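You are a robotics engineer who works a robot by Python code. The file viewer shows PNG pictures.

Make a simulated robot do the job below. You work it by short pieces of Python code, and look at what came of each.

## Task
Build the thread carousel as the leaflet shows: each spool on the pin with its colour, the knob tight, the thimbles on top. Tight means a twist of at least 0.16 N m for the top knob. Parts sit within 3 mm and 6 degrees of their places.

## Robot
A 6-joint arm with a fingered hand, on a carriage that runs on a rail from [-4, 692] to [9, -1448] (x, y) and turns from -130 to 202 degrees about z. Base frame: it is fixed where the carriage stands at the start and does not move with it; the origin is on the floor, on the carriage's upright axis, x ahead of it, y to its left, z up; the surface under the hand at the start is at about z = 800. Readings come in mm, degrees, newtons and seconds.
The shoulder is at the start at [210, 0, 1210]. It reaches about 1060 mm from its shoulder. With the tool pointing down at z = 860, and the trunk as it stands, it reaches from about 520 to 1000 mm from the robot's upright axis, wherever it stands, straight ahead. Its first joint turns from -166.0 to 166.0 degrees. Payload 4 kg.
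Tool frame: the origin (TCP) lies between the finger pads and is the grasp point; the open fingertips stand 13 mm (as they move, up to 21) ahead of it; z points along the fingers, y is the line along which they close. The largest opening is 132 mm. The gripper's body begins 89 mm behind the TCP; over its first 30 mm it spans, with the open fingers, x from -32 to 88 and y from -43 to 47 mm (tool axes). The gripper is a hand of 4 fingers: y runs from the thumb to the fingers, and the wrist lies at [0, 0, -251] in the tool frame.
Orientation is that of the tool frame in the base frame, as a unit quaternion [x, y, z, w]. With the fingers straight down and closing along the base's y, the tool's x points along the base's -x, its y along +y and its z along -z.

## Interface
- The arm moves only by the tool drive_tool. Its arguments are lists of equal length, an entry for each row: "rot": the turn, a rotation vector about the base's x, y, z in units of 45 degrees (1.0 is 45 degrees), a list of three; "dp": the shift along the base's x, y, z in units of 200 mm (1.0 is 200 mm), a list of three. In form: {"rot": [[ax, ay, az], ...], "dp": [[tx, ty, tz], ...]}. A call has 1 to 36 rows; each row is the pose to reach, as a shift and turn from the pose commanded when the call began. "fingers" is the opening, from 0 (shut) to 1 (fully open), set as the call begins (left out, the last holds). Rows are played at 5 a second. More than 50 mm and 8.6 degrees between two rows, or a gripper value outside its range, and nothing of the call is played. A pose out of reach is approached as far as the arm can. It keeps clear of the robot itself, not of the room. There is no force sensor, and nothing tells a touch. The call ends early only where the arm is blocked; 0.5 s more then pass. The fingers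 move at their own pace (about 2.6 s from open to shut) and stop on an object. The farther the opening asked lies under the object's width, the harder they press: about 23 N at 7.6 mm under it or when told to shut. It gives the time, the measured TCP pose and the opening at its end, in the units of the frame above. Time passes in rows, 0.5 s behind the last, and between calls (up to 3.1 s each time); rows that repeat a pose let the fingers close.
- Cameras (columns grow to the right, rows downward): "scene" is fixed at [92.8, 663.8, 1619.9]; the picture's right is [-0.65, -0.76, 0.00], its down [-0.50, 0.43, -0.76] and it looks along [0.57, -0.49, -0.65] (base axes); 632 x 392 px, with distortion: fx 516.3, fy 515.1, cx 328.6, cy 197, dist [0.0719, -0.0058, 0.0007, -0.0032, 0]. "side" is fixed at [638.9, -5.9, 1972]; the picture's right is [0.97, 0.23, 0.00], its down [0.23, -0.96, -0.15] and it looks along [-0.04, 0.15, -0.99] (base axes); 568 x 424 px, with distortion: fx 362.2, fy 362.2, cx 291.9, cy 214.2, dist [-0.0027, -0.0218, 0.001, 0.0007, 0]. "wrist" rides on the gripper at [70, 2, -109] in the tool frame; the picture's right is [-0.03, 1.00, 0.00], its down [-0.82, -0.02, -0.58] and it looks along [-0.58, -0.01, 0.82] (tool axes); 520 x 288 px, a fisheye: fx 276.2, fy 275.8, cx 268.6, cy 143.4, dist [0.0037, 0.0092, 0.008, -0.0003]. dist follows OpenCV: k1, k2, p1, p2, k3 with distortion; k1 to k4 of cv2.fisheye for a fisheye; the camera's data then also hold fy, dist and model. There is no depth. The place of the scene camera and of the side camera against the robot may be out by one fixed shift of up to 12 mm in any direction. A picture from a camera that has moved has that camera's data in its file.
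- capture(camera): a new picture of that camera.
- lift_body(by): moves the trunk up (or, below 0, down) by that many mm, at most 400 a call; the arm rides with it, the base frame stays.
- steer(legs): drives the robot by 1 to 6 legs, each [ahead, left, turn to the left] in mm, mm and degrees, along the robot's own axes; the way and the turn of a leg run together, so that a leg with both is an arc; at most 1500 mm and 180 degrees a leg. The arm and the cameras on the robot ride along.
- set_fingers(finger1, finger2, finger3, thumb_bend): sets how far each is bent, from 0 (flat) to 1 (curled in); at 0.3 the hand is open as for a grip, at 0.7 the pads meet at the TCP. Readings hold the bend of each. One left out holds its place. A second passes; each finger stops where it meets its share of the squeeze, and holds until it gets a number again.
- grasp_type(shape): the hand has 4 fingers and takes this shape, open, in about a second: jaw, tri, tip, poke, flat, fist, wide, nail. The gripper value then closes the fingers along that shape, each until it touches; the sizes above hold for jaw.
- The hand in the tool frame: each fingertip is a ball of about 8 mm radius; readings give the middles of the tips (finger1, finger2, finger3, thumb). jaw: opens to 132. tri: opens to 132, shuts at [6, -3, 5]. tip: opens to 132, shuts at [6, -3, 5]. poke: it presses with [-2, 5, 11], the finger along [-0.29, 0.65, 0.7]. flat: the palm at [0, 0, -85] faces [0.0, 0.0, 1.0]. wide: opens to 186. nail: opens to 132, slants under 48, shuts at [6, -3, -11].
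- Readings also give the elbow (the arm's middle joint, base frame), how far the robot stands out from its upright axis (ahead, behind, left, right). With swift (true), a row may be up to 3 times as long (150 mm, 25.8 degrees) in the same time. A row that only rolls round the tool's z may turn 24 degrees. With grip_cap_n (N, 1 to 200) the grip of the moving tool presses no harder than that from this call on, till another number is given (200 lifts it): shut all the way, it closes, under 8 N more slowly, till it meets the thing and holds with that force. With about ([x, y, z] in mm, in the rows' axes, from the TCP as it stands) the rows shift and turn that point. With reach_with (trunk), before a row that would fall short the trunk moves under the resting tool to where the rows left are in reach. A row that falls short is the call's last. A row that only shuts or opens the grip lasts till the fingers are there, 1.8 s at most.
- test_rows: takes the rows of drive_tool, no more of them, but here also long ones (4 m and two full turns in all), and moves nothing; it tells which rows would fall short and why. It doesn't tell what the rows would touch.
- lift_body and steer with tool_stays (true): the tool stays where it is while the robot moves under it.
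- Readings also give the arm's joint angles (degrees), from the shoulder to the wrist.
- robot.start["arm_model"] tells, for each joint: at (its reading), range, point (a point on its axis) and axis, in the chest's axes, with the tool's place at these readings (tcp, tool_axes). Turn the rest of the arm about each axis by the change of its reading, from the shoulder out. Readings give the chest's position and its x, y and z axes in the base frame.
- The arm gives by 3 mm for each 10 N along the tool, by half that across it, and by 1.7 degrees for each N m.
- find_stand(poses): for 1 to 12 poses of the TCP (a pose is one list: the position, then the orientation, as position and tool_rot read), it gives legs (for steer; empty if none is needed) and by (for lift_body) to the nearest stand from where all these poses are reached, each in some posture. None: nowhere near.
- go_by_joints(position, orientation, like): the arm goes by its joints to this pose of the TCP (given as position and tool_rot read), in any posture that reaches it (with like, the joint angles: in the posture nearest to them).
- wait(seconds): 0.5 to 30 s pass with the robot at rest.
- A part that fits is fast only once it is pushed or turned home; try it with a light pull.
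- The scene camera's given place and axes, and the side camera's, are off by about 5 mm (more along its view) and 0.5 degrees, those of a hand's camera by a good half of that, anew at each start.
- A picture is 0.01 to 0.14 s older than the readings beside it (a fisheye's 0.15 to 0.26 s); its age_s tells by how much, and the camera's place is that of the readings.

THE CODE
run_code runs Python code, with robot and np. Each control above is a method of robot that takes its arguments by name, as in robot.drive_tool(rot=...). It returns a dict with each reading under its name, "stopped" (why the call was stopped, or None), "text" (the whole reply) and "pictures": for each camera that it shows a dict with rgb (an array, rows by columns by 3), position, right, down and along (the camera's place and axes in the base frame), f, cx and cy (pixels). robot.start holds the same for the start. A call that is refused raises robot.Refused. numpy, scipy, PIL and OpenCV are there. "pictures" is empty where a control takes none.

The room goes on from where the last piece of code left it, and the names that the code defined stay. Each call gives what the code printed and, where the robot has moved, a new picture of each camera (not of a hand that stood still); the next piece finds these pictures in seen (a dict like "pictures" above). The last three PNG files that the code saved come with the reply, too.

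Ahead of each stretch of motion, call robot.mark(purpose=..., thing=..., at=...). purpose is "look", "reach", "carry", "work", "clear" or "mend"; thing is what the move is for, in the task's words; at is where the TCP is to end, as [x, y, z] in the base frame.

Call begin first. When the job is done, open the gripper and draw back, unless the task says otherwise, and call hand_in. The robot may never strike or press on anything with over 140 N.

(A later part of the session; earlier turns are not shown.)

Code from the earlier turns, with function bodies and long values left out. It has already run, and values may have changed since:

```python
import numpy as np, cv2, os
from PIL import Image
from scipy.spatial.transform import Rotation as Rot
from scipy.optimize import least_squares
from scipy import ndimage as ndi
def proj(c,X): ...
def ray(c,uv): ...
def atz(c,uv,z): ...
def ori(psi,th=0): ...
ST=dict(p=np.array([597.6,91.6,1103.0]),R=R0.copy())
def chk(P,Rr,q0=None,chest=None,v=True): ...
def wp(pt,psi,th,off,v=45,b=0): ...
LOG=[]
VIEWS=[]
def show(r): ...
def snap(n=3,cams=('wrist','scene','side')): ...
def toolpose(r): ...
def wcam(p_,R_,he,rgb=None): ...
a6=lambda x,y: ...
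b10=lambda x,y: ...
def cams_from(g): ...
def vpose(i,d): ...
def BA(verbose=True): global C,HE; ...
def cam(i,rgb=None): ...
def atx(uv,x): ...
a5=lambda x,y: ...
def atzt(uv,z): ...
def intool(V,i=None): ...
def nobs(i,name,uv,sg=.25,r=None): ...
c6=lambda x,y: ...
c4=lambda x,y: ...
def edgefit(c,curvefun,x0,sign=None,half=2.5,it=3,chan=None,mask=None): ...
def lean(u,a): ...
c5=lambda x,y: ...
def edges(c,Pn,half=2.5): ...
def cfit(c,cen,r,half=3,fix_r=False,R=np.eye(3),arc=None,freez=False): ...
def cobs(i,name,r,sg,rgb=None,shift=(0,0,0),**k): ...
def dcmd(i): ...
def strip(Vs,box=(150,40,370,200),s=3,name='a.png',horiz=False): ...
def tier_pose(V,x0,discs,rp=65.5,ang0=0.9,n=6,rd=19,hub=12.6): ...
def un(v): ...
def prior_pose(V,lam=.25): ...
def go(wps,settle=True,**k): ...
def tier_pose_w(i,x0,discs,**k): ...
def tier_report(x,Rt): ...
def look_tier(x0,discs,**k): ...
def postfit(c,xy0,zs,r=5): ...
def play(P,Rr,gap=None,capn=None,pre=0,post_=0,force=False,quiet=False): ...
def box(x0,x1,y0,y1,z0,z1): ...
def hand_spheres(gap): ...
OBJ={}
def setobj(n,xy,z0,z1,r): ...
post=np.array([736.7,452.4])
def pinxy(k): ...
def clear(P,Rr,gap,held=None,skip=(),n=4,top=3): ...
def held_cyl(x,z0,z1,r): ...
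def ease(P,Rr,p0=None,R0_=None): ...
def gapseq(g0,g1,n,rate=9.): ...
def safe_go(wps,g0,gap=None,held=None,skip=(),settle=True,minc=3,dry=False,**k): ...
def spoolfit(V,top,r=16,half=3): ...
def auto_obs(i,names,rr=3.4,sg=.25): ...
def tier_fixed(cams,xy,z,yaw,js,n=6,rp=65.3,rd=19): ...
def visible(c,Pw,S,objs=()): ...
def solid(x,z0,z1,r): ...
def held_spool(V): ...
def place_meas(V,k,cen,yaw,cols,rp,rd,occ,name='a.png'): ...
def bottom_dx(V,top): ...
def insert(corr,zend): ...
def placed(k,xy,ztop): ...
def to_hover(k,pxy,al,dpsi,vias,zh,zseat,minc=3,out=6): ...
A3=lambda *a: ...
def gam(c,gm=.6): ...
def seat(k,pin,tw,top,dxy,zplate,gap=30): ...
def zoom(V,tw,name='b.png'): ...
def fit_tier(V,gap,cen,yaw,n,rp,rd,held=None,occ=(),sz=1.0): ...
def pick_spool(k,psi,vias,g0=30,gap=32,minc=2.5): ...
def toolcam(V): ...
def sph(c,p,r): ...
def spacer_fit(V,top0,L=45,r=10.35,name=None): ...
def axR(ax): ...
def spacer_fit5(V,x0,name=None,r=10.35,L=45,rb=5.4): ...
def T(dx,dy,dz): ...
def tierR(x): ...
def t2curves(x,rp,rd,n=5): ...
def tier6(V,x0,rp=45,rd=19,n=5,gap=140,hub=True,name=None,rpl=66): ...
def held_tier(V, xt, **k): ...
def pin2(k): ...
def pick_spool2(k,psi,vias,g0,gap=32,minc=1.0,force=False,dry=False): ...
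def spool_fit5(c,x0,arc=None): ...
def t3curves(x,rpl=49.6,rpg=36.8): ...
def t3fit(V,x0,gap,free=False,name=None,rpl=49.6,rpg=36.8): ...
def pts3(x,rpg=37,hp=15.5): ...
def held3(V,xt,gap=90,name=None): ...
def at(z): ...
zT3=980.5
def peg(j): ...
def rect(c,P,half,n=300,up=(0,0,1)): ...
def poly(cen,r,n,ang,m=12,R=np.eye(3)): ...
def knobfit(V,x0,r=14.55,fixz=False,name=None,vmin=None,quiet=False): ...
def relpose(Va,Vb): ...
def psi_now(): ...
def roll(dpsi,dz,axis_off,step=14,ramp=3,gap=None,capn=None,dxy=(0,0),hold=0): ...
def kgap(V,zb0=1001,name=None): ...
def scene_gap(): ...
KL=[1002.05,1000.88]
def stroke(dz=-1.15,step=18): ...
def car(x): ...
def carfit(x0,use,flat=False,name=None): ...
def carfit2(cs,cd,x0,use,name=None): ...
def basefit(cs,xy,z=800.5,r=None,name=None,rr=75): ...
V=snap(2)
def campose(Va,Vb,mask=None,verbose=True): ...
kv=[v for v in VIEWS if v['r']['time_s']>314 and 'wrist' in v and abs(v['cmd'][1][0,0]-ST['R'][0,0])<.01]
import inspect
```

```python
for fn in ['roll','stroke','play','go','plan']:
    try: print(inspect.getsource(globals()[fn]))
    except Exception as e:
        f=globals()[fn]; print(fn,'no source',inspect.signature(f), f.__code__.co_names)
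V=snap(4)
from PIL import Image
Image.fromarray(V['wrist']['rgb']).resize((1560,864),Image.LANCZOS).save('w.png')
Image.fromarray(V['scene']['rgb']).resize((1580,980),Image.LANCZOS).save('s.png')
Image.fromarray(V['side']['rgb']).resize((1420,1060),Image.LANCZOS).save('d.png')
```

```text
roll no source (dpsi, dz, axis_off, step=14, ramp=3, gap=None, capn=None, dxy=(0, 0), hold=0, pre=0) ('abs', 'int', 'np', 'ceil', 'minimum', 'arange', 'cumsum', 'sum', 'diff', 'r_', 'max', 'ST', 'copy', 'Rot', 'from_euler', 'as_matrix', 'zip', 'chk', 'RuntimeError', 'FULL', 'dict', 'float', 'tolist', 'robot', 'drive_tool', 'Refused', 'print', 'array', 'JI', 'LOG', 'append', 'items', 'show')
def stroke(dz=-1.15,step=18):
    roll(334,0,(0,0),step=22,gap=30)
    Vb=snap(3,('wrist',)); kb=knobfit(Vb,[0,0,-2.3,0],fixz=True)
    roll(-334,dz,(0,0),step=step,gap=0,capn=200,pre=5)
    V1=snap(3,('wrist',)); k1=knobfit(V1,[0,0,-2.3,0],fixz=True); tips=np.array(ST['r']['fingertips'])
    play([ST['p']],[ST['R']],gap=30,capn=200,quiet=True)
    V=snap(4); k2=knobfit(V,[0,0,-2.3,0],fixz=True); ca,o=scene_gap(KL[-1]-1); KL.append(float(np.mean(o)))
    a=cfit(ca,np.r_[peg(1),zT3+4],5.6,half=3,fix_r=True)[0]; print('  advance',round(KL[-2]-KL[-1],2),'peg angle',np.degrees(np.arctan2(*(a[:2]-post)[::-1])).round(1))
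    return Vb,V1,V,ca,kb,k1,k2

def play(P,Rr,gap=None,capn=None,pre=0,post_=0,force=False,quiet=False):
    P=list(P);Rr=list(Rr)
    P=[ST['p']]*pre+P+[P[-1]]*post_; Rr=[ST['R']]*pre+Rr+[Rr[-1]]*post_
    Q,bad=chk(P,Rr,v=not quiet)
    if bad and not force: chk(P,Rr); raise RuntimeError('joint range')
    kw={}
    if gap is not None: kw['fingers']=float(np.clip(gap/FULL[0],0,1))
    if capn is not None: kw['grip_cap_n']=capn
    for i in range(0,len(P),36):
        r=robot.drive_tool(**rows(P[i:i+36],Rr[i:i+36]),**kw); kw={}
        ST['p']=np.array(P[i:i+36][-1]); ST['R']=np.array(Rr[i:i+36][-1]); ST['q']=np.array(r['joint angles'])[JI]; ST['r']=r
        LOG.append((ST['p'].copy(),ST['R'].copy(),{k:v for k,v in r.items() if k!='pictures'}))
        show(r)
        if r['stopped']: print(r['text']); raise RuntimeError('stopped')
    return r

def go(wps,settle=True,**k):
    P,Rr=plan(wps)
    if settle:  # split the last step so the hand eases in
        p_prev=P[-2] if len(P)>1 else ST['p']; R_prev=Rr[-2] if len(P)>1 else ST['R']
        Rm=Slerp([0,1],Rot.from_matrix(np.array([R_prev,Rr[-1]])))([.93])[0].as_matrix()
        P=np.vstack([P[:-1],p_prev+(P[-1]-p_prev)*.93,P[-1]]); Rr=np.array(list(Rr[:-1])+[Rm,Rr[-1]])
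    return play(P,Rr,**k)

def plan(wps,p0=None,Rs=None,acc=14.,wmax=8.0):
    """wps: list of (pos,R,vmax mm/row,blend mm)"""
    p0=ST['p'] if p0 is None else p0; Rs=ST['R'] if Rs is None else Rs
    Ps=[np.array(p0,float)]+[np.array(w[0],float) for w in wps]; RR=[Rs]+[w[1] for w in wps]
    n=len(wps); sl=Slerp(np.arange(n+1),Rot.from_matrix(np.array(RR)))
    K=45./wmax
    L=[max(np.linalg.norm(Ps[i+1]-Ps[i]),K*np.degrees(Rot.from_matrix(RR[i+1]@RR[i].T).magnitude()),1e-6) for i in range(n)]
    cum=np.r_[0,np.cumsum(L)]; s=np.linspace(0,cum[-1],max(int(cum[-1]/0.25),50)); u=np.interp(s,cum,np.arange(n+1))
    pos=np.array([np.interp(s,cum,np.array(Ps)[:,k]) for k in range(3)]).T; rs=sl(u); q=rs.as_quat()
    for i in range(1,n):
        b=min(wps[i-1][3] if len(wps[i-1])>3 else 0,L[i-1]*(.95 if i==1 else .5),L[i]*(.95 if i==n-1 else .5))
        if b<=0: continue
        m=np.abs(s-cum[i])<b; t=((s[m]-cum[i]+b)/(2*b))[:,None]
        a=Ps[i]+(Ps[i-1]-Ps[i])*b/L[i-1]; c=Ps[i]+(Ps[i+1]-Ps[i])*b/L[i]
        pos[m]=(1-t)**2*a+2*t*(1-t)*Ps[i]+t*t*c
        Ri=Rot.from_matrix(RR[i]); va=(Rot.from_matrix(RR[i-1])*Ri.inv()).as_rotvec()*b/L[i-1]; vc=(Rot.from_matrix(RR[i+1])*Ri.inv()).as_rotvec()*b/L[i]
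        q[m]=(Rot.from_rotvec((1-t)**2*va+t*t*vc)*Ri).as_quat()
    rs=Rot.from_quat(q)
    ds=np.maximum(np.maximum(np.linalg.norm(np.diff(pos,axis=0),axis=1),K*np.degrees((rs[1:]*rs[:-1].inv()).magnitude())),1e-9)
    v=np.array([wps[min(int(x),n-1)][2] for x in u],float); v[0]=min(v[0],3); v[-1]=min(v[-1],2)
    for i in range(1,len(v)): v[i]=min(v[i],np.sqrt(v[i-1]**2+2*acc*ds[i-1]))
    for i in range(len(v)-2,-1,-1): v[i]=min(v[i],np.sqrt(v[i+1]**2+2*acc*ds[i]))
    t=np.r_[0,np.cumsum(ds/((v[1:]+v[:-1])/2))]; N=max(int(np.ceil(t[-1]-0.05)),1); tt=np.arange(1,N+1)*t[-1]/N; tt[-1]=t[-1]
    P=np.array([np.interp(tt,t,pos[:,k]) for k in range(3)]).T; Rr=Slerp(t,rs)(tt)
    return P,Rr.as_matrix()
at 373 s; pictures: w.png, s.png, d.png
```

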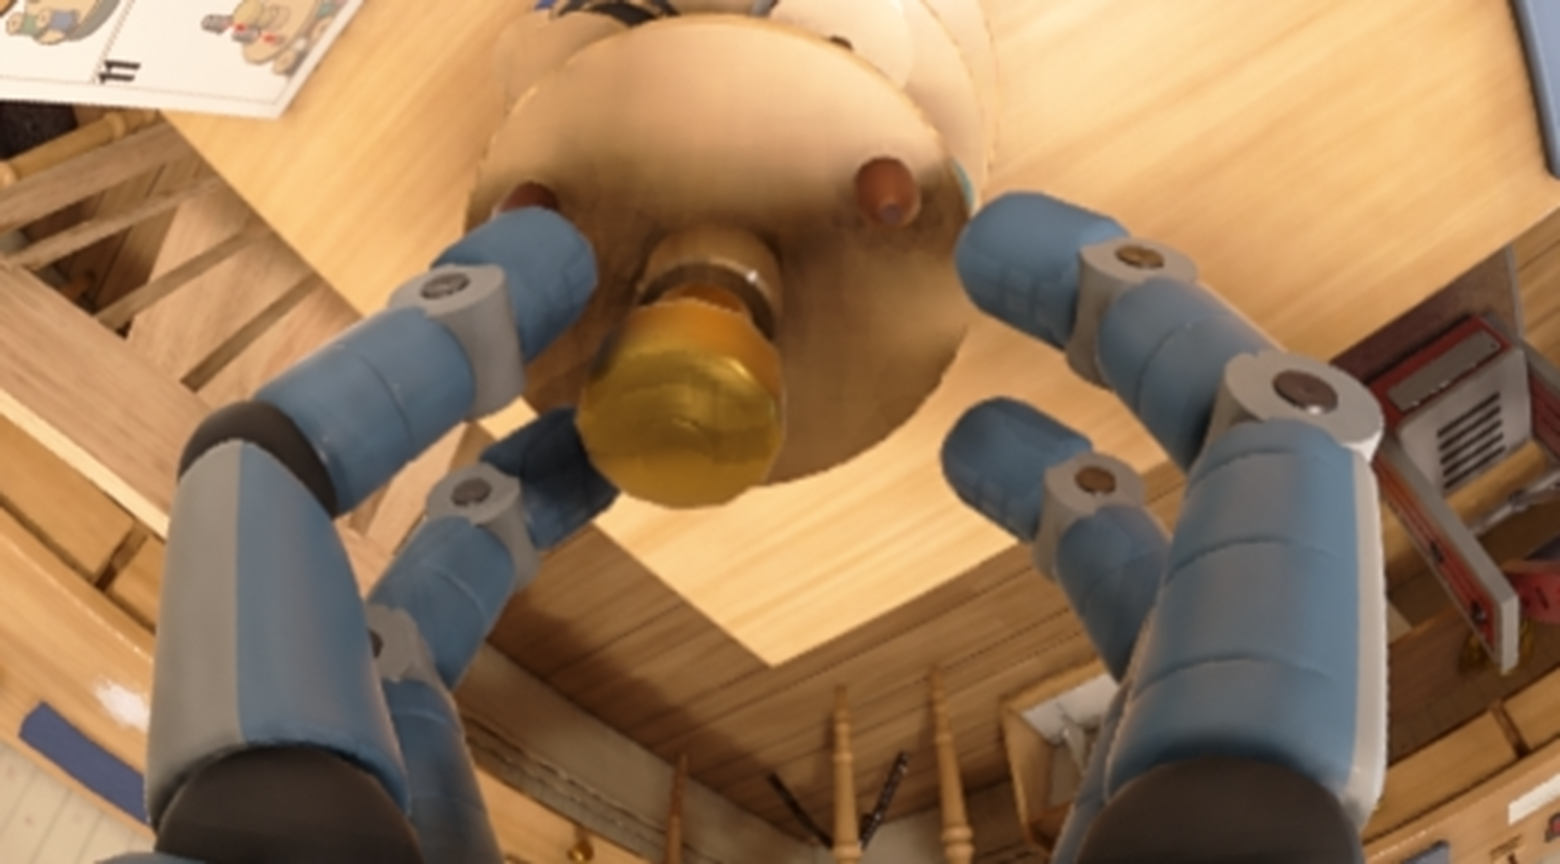

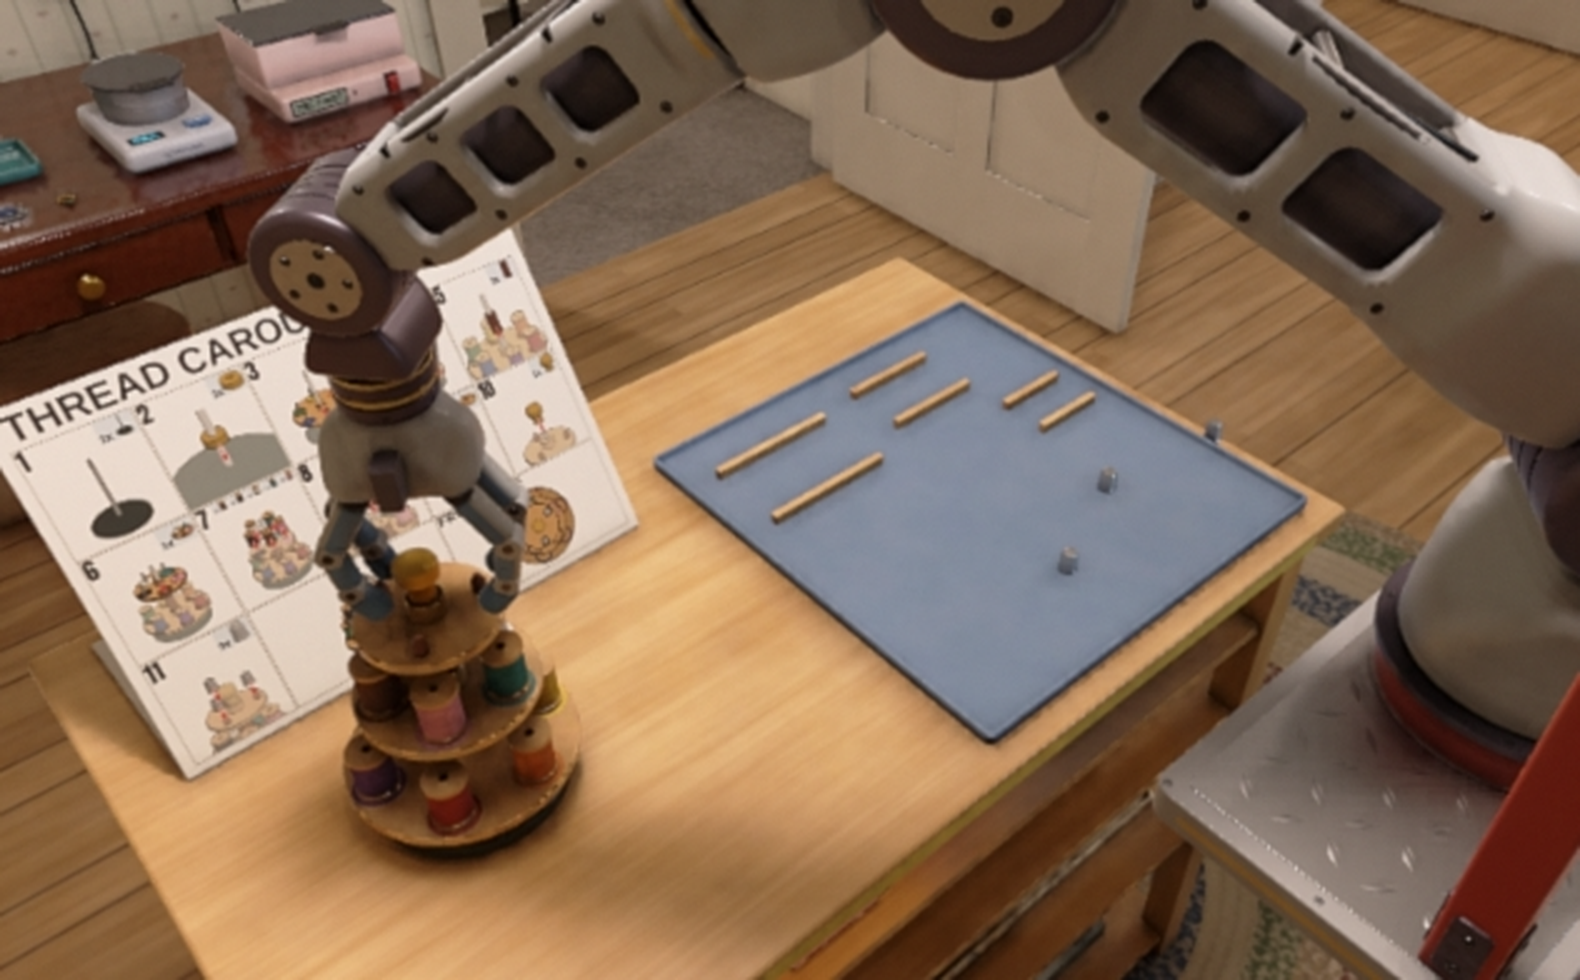

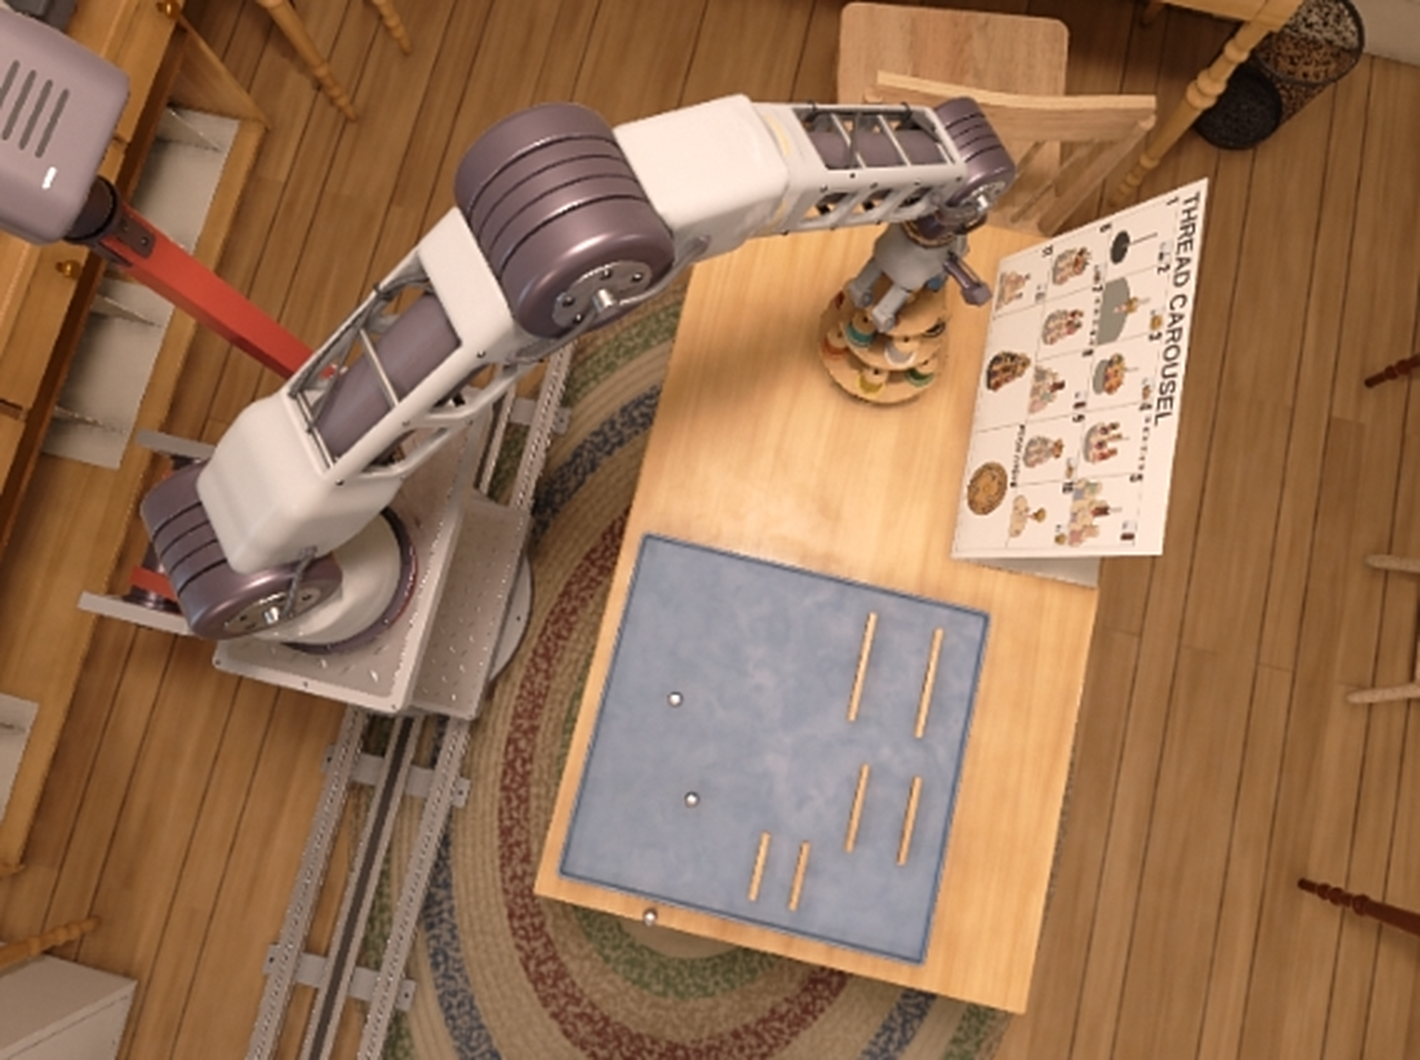

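```python
post_old=post.copy()
post=np.array([729.5,462.])
xy,zb,ze=kgap(V,997.5,'k.png')
x,c=t3fit(V,[729.5,462,zT3,0,0,27],54,name='t.png',rpl=50,rpg=37.3)
print({k:(v[0].round(1),)+tuple(v[1:]) for k,v in OBJ.items()})
print(KL)
for L in LOG[-22:]:
    r=L[2]; print(r['time_s'],L[0].round(1),np.round(np.array(r['position'])-L[0],1),r['finger_gap'],r['joint angles'][-1],np.degrees((Rot.from_quat(r['tool_rot'])*Rot.from_matrix(L[1]).inv()).as_rotvec()).round(2),np.array(r['fingertips'])[:,1])
```

```text
axis [729.78 461.71] tool [  1.36 -13.23] neck bottom 1002.23 head edge 1027.37
  T3 [729.27 461.82 979.45  -0.18  -1.18  25.51  49.98  37.29] res 0.31 tool [  0.88 -13.02  35.35] axis [-1.06  0.55]
{'yellow': (array([773. , 398.9]), 841.0, 883.0, 15.6), 'black': (array([770.6, 481.9]), 911.0, 953.0, 15.6), 'green': (array([801.8, 455.9]), 841.3, 883.3, 15.6), 'teal': (array([727.8, 406.6]), 911, 953, 15.6), 'blue': (array([764.8, 511.1]), 841.2, 883.2, 15.6), 'brown': (array([719.1, 493.8]), 911.0, 953.0, 15.6), 'purple': (array([699.7, 506.5]), 841, 883, 15.6), 'white': (array([775.3, 429.2]), 911.0, 953.0, 15.6), 'orange': (array([709.2, 394.1]), 840.8, 882.8, 15.6), 'red': (array([672.1, 447.1]), 841.0, 883.0, 15.6), 'pink': (array([691.9, 448.4]), 911.0, 953.0, 15.6), 'spA': (array([736.7, 452.4]), 856.7, 901.7, 10.4), 'spB': (array([736.7, 452.4]), 927, 972.5, 10.4), 'knob': (array([633. ,  47.4]), 806, 840, 14.4), 'th1': (array([576.8, -52.3]), 800, np.float64(829.1670961443956), 9), 'th2': (array([ 626.1, -165.4]), 800, np.float64(828.6074622357604), 9), 'th3': (array([ 610.2, -313.6]), 800, np.float64(820.159869415575), 9), 'post': (array([736.7, 452.4]), 820, 1011, 5), 'T1': (array([736.7, 452.4]), 832, 840.5, 86), 'T1hub': (array([736.7, 452.4]), 840, 856.5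, 13), 'T2': (array([736.7, 452.4]), 903, 911.0, 66), 'T3': (array([736.7, 452.4]), 972.5, 980.5, 50), 'T2hub': (array([736.7, 452.4]), 911.0, 927.0, 12.8), 'T3hub': (array([736.7, 452.4]), 980.5, 996.5, 13), 'peg0': (array([753.5, 485.7]), 980.5, 995.5, 5.6), 'peg1': (array([699.5, 450.3]), 980.5, 995.5, 5.6), 'peg2': (array([757.1, 421.2]), 980.5, 995.5, 5.6)}
[1002.05, 1000.88, 999.835, 998.6, 999.405]
302.1 [632.8  45.2 848. ] [-0.3  0.9 -1.3] 3.0 -165.1 [0.1  0.24 0.34] [ 4.9  3.7 -6.7 -4.8]
306.1 [ 735.1  452.5 1045. ] [ 0.1 -0.5  0.4] 2.7 -167.3 [ 0.08 -0.31  0.15] [ 4.9  3.7 -6.7 -4.8]
307.8 [ 735.9  451.2 1034. ] [0.2 0.7 0.7] 2.7 -167.5 [-0.02 -0.26  0.15] [ 4.6  3.7 -6.7 -4.8]
308.6 [ 735.3  451.2 1030.5] [-1.2  0.1  0.7] 2.7 -167.3 [-0.08 -0.35  0.15] [ 5.1  3.7 -6.7 -4.8]
312.5 [ 738.4  452.6 1029.7] [1.  0.6 0.7] 2.5 12.3 [-0.04  0.16 -0.01] [ 5.1  3.7 -6.7 -3.2]
315.5 [ 735.2  451.1 1028.9] [0.2 1.  0.7] 2.2 166.7 [ 0.14  0.07 -0.11] [ 5.1  3.7 -6.7 -3.2]
316.9 [ 736.7  452.4 1028.9] [-1.1 -0.7  1.3] 26.8 166.3 [0.18 0.18 0.11] [ 20.3  20.8 -21.  -21.3]
321.2 [ 736.7  452.4 1028.9] [-1.1 -1.   0.9] 30.8 -167.5 [-0.1   0.06  0.15] [ 23.1  22.9 -23.3 -22.9]
328.0 [ 736.7  452.4 1027.4] [-2.6 -1.1  0.4] 1.5 166.5 [ 0.18  0.18 -0.  ] [ 6.9  5.2 -6.3 -3.3]
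329.2 [ 736.7  452.4 1027.4] [-0.7 -1.2  1.1] 29.9 166.4 [0.04 0.11 0.11] [ 23.7  24.1 -23.9 -23.6]
333.5 [ 736.7  452.4 1027.4] [-0.7 -0.1 -0.1] 30.1 -167.6 [0.06 0.1  0.15] [ 23.7  23.  -23.6 -23.6]
340.1 [ 736.7  452.4 1026.2] [-0.7 -0.7 -1.2] 1.2 166.9 [-0.26  0.32 -0.22] [ 6.2  4.5 -5.7 -3.9]
341.3 [ 736.7  452.4 1026.2] [-0.3 -0.5  0.7] 30.6 166.7 [-0.22  0.07 -0.11] [ 22.5  23.4 -22.6 -23.3]
345.4 [ 736.7  452.4 1026.2] [-0.1  0.4  0.3] 30.5 -167.5 [-0.14  0.22  0.15] [ 22.5  23.4 -22.6 -23.3]
352.1 [ 736.7  452.4 1025.1] [ 0.6 -0.4 -0.8] 1.0 167.0 [-0.04 -0.11 -0.25] [ 7.2  5.6 -6.  -3.5]
353.3 [ 736.7  452.4 1025.1] [ 0.6  1.4 -0.2] 29.4 166.8 [ 0.15 -0.29 -0.  ] [ 22.9  23.7 -22.8 -22.6]
357.6 [ 736.7  452.4 1025.1] [0.2 0.9 0.3] 29.0 -167.6 [-0.08  0.31  0.15] [ 22.9  23.7 -22.8 -22.6]
364.6 [ 736.7  452.4 1024.5] [-0.8 -0.9  5.5] 0.2 166.3 [ 0.58 -0.07 -0.  ] [ 1.  12.9  5.6 -7.8]
366.0 [ 736.7  452.4 1024.5] [-1.2  0.9  6.4] 30.7 166.1 [ 1.24 -0.64 -0.  ] [ 19.2  17.4 -14.5 -24.2]
370.0 [ 720.3  453.3 1023.3] [ 1.1 -3.   0.5] 26.7 168.0 [-0.04 -0.11 -0.47] [ 22.9  22.2 -15.5 -17.8]
371.2 [ 720.9  451.8 1014.8] [ 0.8 -0.2  5. ] 28.0 167.7 [ 0.4  -0.25 -0.47] [ 22.9  22.2 -15.5 -20.8]
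372.6 [ 720.9  451.8 1014.8] [-0.1  0.6  1.9] 53.8 167.3 [ 0.11 -0.04 -0.  ] [ 35.4  34.8 -34.9 -34.6]
at 373 s; pictures: k.png, t.png
```

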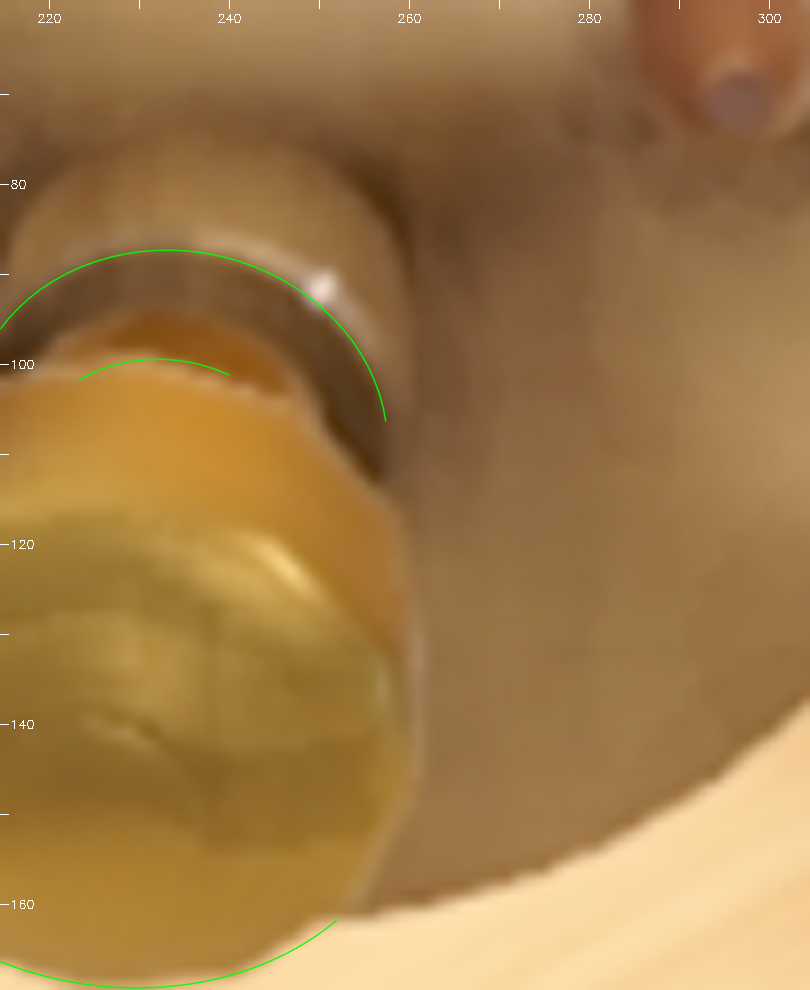

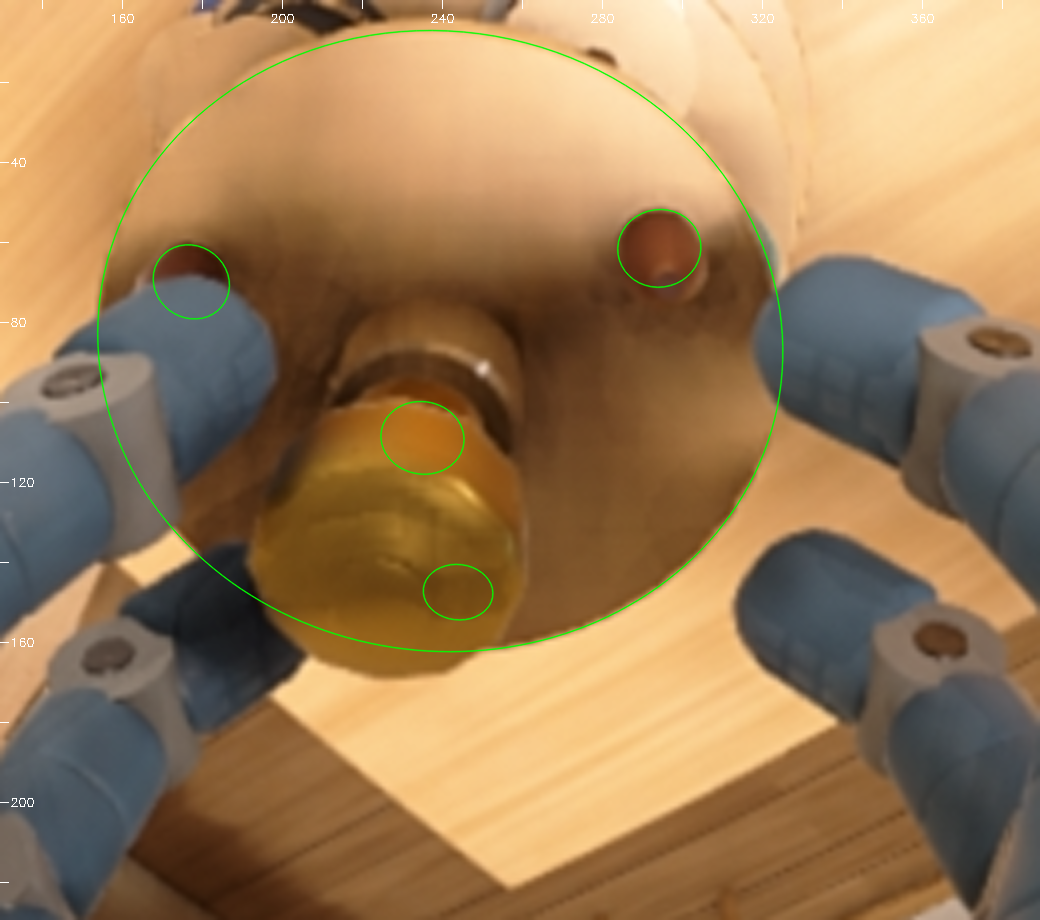

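```python
xy,zb,ze=kgap(V,995.5)
for L in LOG[-24:]:
    r=L[2]; print(r['time_s'],r.get('shape'),r['finger_gap'],r['bend'],r['fingertips'])
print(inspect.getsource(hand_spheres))
import dis,io
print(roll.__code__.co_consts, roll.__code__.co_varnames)
```

```text
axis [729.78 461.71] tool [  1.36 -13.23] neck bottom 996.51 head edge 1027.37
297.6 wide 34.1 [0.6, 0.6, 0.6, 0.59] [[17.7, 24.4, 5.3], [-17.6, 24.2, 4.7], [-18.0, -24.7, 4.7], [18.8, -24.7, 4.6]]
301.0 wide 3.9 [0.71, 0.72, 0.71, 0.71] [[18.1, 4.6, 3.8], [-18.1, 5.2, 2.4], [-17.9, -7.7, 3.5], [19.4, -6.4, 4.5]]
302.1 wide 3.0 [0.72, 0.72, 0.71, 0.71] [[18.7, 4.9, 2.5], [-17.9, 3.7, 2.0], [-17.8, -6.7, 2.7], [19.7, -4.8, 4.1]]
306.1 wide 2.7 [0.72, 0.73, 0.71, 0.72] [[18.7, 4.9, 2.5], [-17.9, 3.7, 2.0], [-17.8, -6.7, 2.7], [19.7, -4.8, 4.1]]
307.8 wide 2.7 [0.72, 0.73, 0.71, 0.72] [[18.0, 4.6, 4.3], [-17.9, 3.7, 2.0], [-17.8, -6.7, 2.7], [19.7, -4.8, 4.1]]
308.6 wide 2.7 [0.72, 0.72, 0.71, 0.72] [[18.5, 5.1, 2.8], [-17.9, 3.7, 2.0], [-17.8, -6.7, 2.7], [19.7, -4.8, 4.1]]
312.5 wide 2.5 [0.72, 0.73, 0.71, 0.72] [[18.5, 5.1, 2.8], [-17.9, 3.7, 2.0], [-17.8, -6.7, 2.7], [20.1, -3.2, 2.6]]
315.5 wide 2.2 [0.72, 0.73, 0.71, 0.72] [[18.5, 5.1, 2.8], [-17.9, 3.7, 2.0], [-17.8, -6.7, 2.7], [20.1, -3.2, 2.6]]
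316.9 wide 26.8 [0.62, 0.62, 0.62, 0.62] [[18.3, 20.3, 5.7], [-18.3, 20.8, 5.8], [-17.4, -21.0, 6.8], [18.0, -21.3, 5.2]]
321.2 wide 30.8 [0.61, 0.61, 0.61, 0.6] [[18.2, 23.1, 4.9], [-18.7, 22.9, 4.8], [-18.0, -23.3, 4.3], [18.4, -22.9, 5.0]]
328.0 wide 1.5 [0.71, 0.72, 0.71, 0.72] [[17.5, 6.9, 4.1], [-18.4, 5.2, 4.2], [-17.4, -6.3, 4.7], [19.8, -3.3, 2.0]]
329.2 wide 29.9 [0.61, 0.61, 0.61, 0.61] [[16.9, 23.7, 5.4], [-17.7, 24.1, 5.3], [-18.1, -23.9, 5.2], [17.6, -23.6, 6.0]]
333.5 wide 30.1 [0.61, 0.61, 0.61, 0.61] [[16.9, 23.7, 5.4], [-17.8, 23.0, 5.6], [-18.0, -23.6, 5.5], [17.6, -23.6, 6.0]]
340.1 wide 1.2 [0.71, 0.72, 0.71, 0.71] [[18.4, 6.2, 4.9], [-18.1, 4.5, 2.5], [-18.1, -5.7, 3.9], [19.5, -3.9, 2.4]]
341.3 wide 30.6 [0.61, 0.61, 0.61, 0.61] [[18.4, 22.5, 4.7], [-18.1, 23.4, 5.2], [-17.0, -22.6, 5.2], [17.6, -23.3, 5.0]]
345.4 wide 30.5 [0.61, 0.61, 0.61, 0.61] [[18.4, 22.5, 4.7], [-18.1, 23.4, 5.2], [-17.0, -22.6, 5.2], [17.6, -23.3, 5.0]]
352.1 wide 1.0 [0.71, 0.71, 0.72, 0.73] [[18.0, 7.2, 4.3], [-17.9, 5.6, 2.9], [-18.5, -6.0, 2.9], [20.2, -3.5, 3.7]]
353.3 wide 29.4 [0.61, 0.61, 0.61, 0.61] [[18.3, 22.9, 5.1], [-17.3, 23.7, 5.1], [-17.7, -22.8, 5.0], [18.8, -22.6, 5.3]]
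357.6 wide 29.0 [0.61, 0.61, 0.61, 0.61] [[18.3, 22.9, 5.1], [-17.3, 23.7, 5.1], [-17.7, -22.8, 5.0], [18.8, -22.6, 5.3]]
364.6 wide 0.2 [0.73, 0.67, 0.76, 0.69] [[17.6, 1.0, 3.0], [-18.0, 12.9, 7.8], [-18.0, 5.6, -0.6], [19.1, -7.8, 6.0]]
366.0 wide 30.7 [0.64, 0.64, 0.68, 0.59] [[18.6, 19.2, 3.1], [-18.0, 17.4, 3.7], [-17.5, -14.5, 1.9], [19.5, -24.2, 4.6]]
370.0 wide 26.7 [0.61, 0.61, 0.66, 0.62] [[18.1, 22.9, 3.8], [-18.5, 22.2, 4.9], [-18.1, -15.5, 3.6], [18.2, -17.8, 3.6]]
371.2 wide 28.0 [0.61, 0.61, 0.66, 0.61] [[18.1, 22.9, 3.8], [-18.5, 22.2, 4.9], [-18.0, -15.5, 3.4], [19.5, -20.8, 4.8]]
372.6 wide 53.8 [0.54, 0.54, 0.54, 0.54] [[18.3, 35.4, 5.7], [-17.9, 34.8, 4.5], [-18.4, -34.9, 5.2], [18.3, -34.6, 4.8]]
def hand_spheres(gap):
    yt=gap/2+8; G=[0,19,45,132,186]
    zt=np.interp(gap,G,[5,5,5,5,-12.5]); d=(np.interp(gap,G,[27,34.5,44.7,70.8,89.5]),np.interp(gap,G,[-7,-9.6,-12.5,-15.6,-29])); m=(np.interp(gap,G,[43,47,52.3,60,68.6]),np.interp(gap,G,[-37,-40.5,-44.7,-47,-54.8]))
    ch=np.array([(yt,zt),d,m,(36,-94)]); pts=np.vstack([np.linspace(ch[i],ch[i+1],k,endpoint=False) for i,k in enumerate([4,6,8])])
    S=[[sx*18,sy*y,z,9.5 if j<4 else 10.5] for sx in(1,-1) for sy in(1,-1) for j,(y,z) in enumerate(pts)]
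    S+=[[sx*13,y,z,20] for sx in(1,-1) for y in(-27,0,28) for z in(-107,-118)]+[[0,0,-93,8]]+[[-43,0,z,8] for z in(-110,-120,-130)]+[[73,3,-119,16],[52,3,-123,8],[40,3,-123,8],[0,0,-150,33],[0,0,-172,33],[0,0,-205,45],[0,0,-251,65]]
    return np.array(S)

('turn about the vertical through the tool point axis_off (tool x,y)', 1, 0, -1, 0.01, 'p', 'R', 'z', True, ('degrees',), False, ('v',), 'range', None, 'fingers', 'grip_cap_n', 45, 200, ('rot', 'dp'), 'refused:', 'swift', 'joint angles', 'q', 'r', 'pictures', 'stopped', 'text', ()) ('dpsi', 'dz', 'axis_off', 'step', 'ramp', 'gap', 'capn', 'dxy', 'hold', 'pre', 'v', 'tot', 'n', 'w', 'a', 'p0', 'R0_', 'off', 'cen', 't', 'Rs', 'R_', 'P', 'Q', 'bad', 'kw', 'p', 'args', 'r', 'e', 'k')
at 373 s; pictures: none, as the robot has not moved
```

```python
post=np.array([729.6,461.7]); yawT3=25.5
def upd_car(dyaw):
    c,s=np.cos(np.radians(dyaw)),np.sin(np.radians(dyaw)); M=np.array([[c,-s],[s,c]]); o=OBJ['post'][0].copy()
    for n in list(OBJ):
        if n in('th1','th2','th3','knob'): continue
        v=OBJ[n]; OBJ[n]=(post+M@(v[0]-o),)+tuple(v[1:])
upd_car(25.5-63.2); setobj('knob',post,996.5,1032,14.55)
robot.mark(purpose='reach',thing='top knob',at=[729.6,461.7,1024.5])
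safe_go([(np.r_[post*.85+ST['p'][:2]*.15,1022.5],ori(-204),25,6),(np.r_[post,1024.5],ori(-150),45,0)],54,minc=1,post_=2)
V0=snap(4); k0=knobfit(V0,[0,0,-2.3,0],fixz=True,name='k.png'); kgap(V0,996); x0,_=t3fit(V0,[*post,zT3,0,0,yawT3],54,name='t.png',rpl=50,rpg=37.3)
```

```text
clear [(3.5, 'knob', 0.0), (5.8, 'peg0', 0.0), (8.1, 'peg2', 1.2)]
n 15 ok min [-42.  50.  71.   0.  55. 102.] max [-42.  51.  75.   0.  58. 166.] step [0. 0. 1. 0. 1. 8.] end [-42.  51.  71.   0.  58. 102.]
t 375.7 stop None pos [729.3, 461.6, 1026.2] cmd [ 729.6  461.7 1024.5] rot [0.966, 0.258, 0.0, 0.001] gap 53.8 q [-41.7, 51.4, 0.0, 70.9, 0.0, 57.8, 101.8] chest [209.6, 0.1, 1210.4]
  tips [[18.3, 35.4, 5.7], [-17.9, 34.8, 4.5], [-18.4, -34.9, 5.2], [18.3, -34.6, 4.8]] bend [0.54, 0.54, 0.54, 0.54]
  knob [ 0.17  0.11 -2.3  14.5 ] res 0.078 n 103
  axis [730.09 461.71] tool [0.43 0.23] neck bottom 997.08 head edge 1026.98
  T3 [729.9  461.59 980.35   1.03  -1.39  25.62  49.99  37.31] res 0.25 tool [ 0.21  0.24 44.15] axis [-1.72  0.2 ]
at 376 s; pictures: scene, wrist, side, k.png, t.png
```

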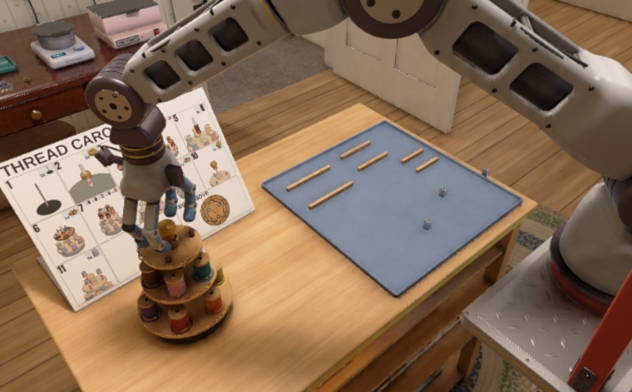

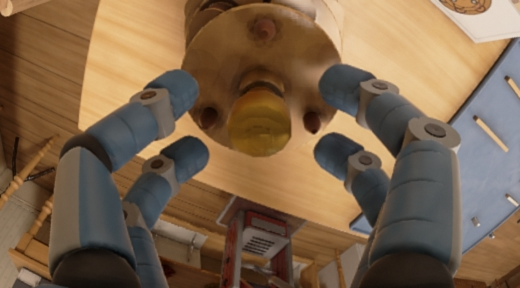

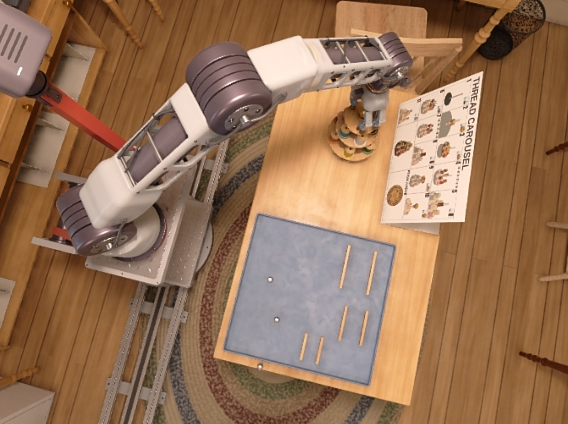

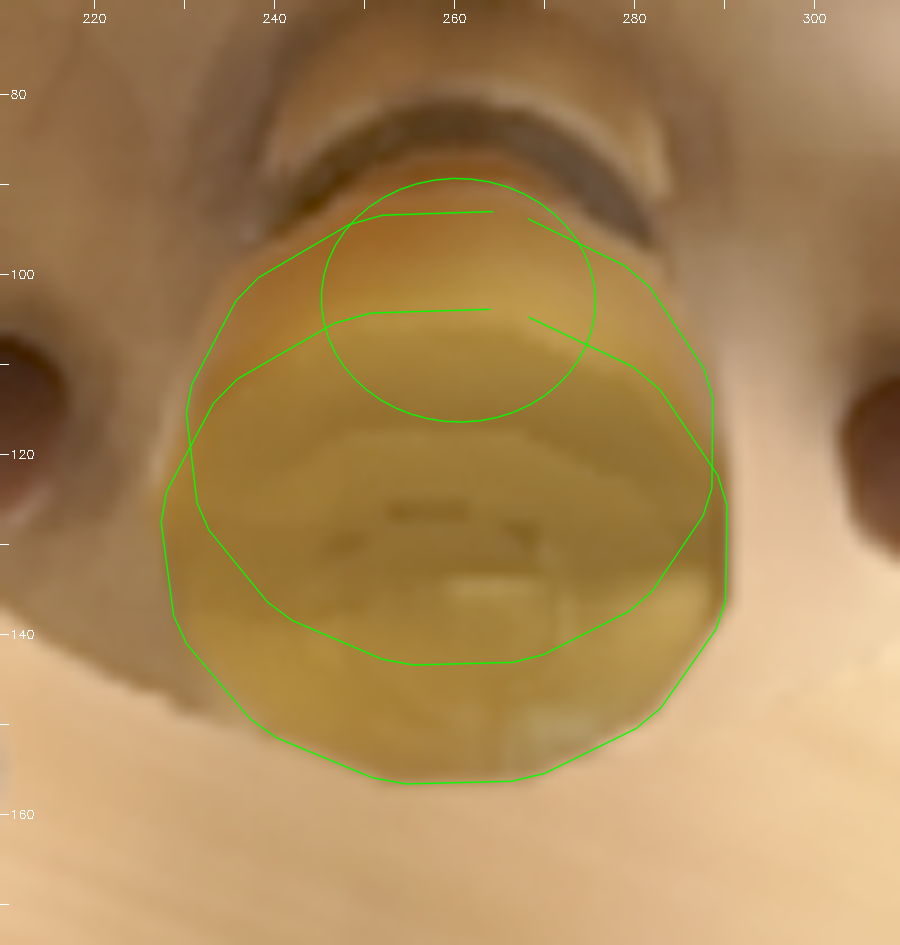

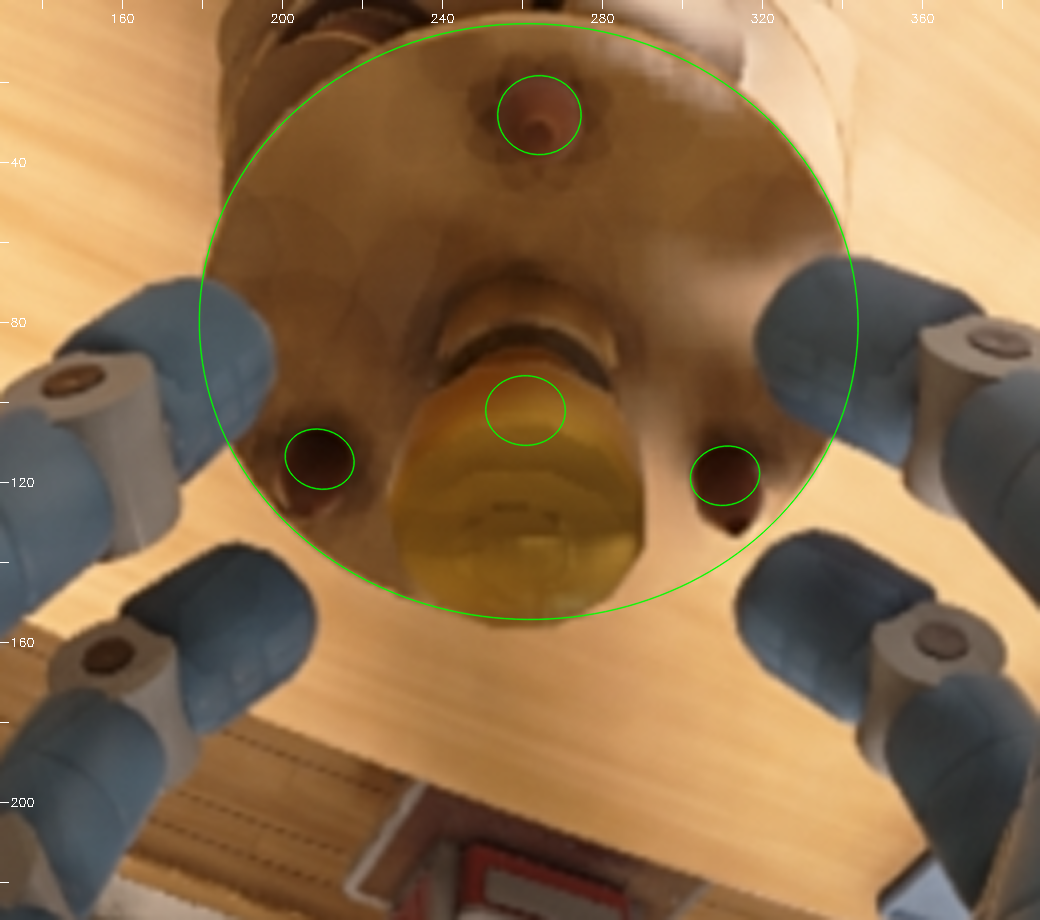

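```python
def psi_of(R): return np.degrees(np.arctan2(-R[1,0],-R[0,0]))
def tmeas(Vref,name=None):
    Vk=snap(3,('wrist',)); cp=campose(Vref,Vk); k=knobfit(Vk,[0,0,-2.3,0],fixz=True)
    x,_=t3fit(Vk,[*post,zT3,0,0,TY[-1]],4,name=name,rpl=50,rpg=37.3); TY.append(x[5])
    ps=psi_of(ST['R']); print('  psi',round(ps,1),'knob world (mod30)',round((ps-k[3])%30,1),'knob-T3',round((ps-k[3]-x[5])%30,1),'torque~',round(cp[2]/1.7,3))
    return Vk
TY=[25.6]; print('start knob-T3',(-150-k0[3]-25.62)%30)
robot.mark(purpose='work',thing='top knob',at=[729.7,461.7,1023.2])
pc=np.array([729.8,461.7,1024.5])
P=[pc]*9+[pc+[0,0,-1.3*t] for t in(.25,.5,.75,1)]+[pc+[0,0,-1.3]]*2
Rr=[ori(-150)]*9+[ori(-150-8*t) for t in(.2,.5,.8,1)]+[ori(-158)]*2
play(P,Rr,gap=0,capn=200)
V1=tmeas(V0,'t.png')
```

```text
start knob-T3 19.877483494920625
n 15 ok min [-42.  51.  71.   0.  57. 102.] max [-42.  51.  71.   0.  58. 110.] step [0. 0. 0. 0. 0. 2.] end [-42.  51.  71.   0.  57. 110.]
t 380.5 stop None pos [730.4, 460.4, 1023.4] cmd [ 729.8  461.7 1023.2] rot [0.981, 0.195, -0.001, 0.002] gap 1.7 q [-41.6, 51.5, 0.0, 70.9, -0.2, 57.9, 109.2] chest [209.7, 0.0, 1210.4]
  tips [[19.0, 5.8, 3.0], [-18.1, 5.2, 5.0], [-17.4, -4.5, 4.0], [19.7, -4.8, 3.5]] bend [0.71, 0.71, 0.71, 0.7]
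  t 375.7 -> 380.5 rot [-0.09 -0.06  0.68] shift [-0.65 -1.86  1.16] n 132 res 0.41
  knob [-1.04 -1.53 -2.3   7.14] res 0.087 n 99
  T3 [730.93 466.99 995.5  -20.73   4.95  20.73  50.    37.3 ] res 0.18 tool [ 3.03 -4.48 27.7 ] axis [ 12.08 -16.97]
  psi -158.0 knob world (mod30) 14.9 knob-T3 24.1 torque~ 0.399
at 381 s; pictures: scene, wrist, side, t.png
```

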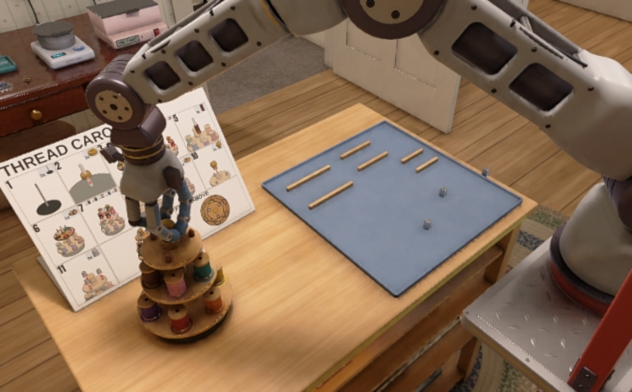

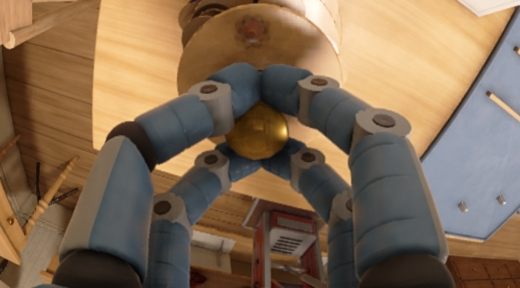

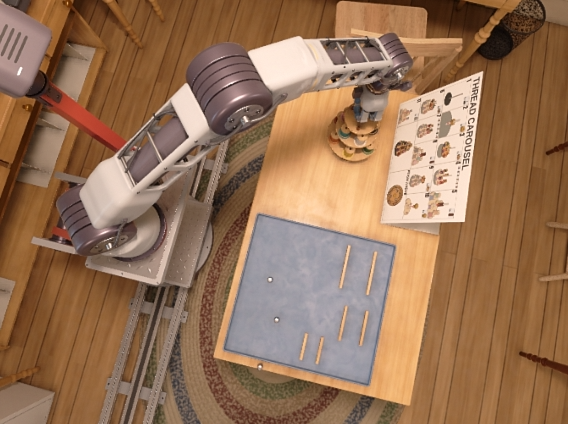

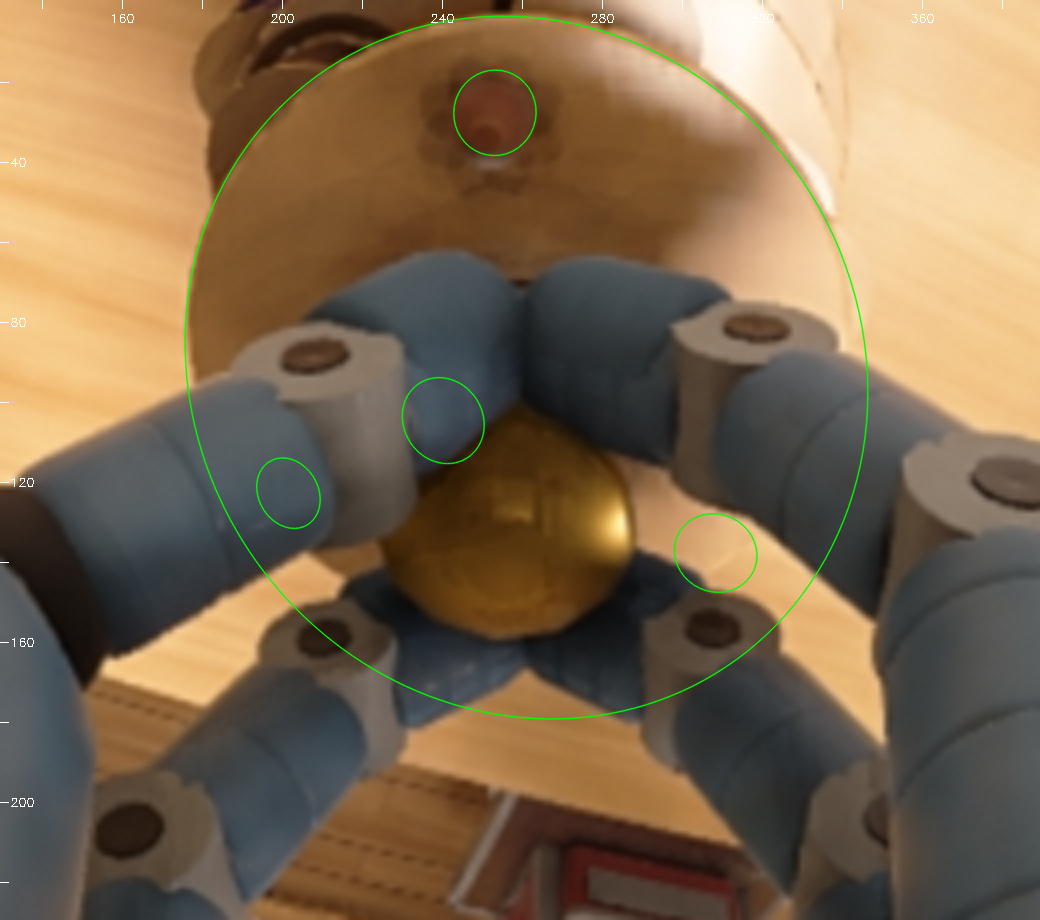

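```python
V2=snap(4,('wrist',)); campose(V1,V2); campose(V0,V2)
robot.mark(purpose='clear',thing='top knob',at=[729.8,461.7,1023.2])
play([ST['p']]*3,[ST['R']]*3,gap=46)
V3=snap(4); cp=campose(V2,V3); campose(V0,V3); print('spring-back torque',-cp[2]/1.7)
k3=knobfit(V3,[0,0,-3.6,0],fixz=True); kgap(V3,996); x3,_=t3fit(V3,[*post,zT3,0,0,yawT3],46,name='t.png',rpl=50,rpg=37.3)
print('knob-T3',(-158-k3[3]-x3[5])%30)
```

```text
t 380.5 -> 380.5 rot [-0.  0. -0.] shift [0.01 0.01 0.01] n 122 res 0.01
  t 375.7 -> 380.5 rot [-0.11 -0.02  0.67] shift [ 0.3  -1.56  0.73] n 132 res 0.42
n 3 ok min [-42.  51.  71.   0.  57. 110.] max [-42.  51.  71.   0.  57. 110.] step [0. 0. 0. 0. 0. 0.] end [-42.  51.  71.   0.  57. 110.]
t 381.9 stop None pos [728.2, 461.7, 1022.6] cmd [ 729.8  461.7 1023.2] rot [0.981, 0.192, -0.001, 0.003] gap 46.8 q [-41.7, 51.6, 0.0, 70.9, -0.1, 57.8, 109.7] chest [209.6, 0.1, 1210.4]
  tips [[17.6, 30.8, 5.0], [-18.2, 31.1, 4.8], [-18.0, -31.1, 5.1], [17.8, -30.9, 4.8]] bend [0.56, 0.56, 0.56, 0.56]
  t 380.5 -> 381.9 rot [ 0.07 -0.02 -0.41] shift [-0.72  1.1  -0.65] n 109 res 0.13
  t 375.7 -> 381.9 rot [-0.07  0.    0.23] shift [ 0.3  -0.15 -0.39] n 133 res 0.42
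spring-back torque 0.2427360634469871
  knob [-0.14 -0.07 -3.6   4.89] res 0.087 n 103
  axis [730.16 461.79] tool [0.36 0.05] neck bottom 998.14 head edge 1027.3
  T3 [731.11 461.93 980.24   1.44   2.93  25.23  49.97  37.36] res 0.5 tool [ 1.3   0.28 42.96] axis [2.18 2.43]
knob-T3 21.881910155159716
at 382 s; pictures: scene, wrist, side, t.png
```

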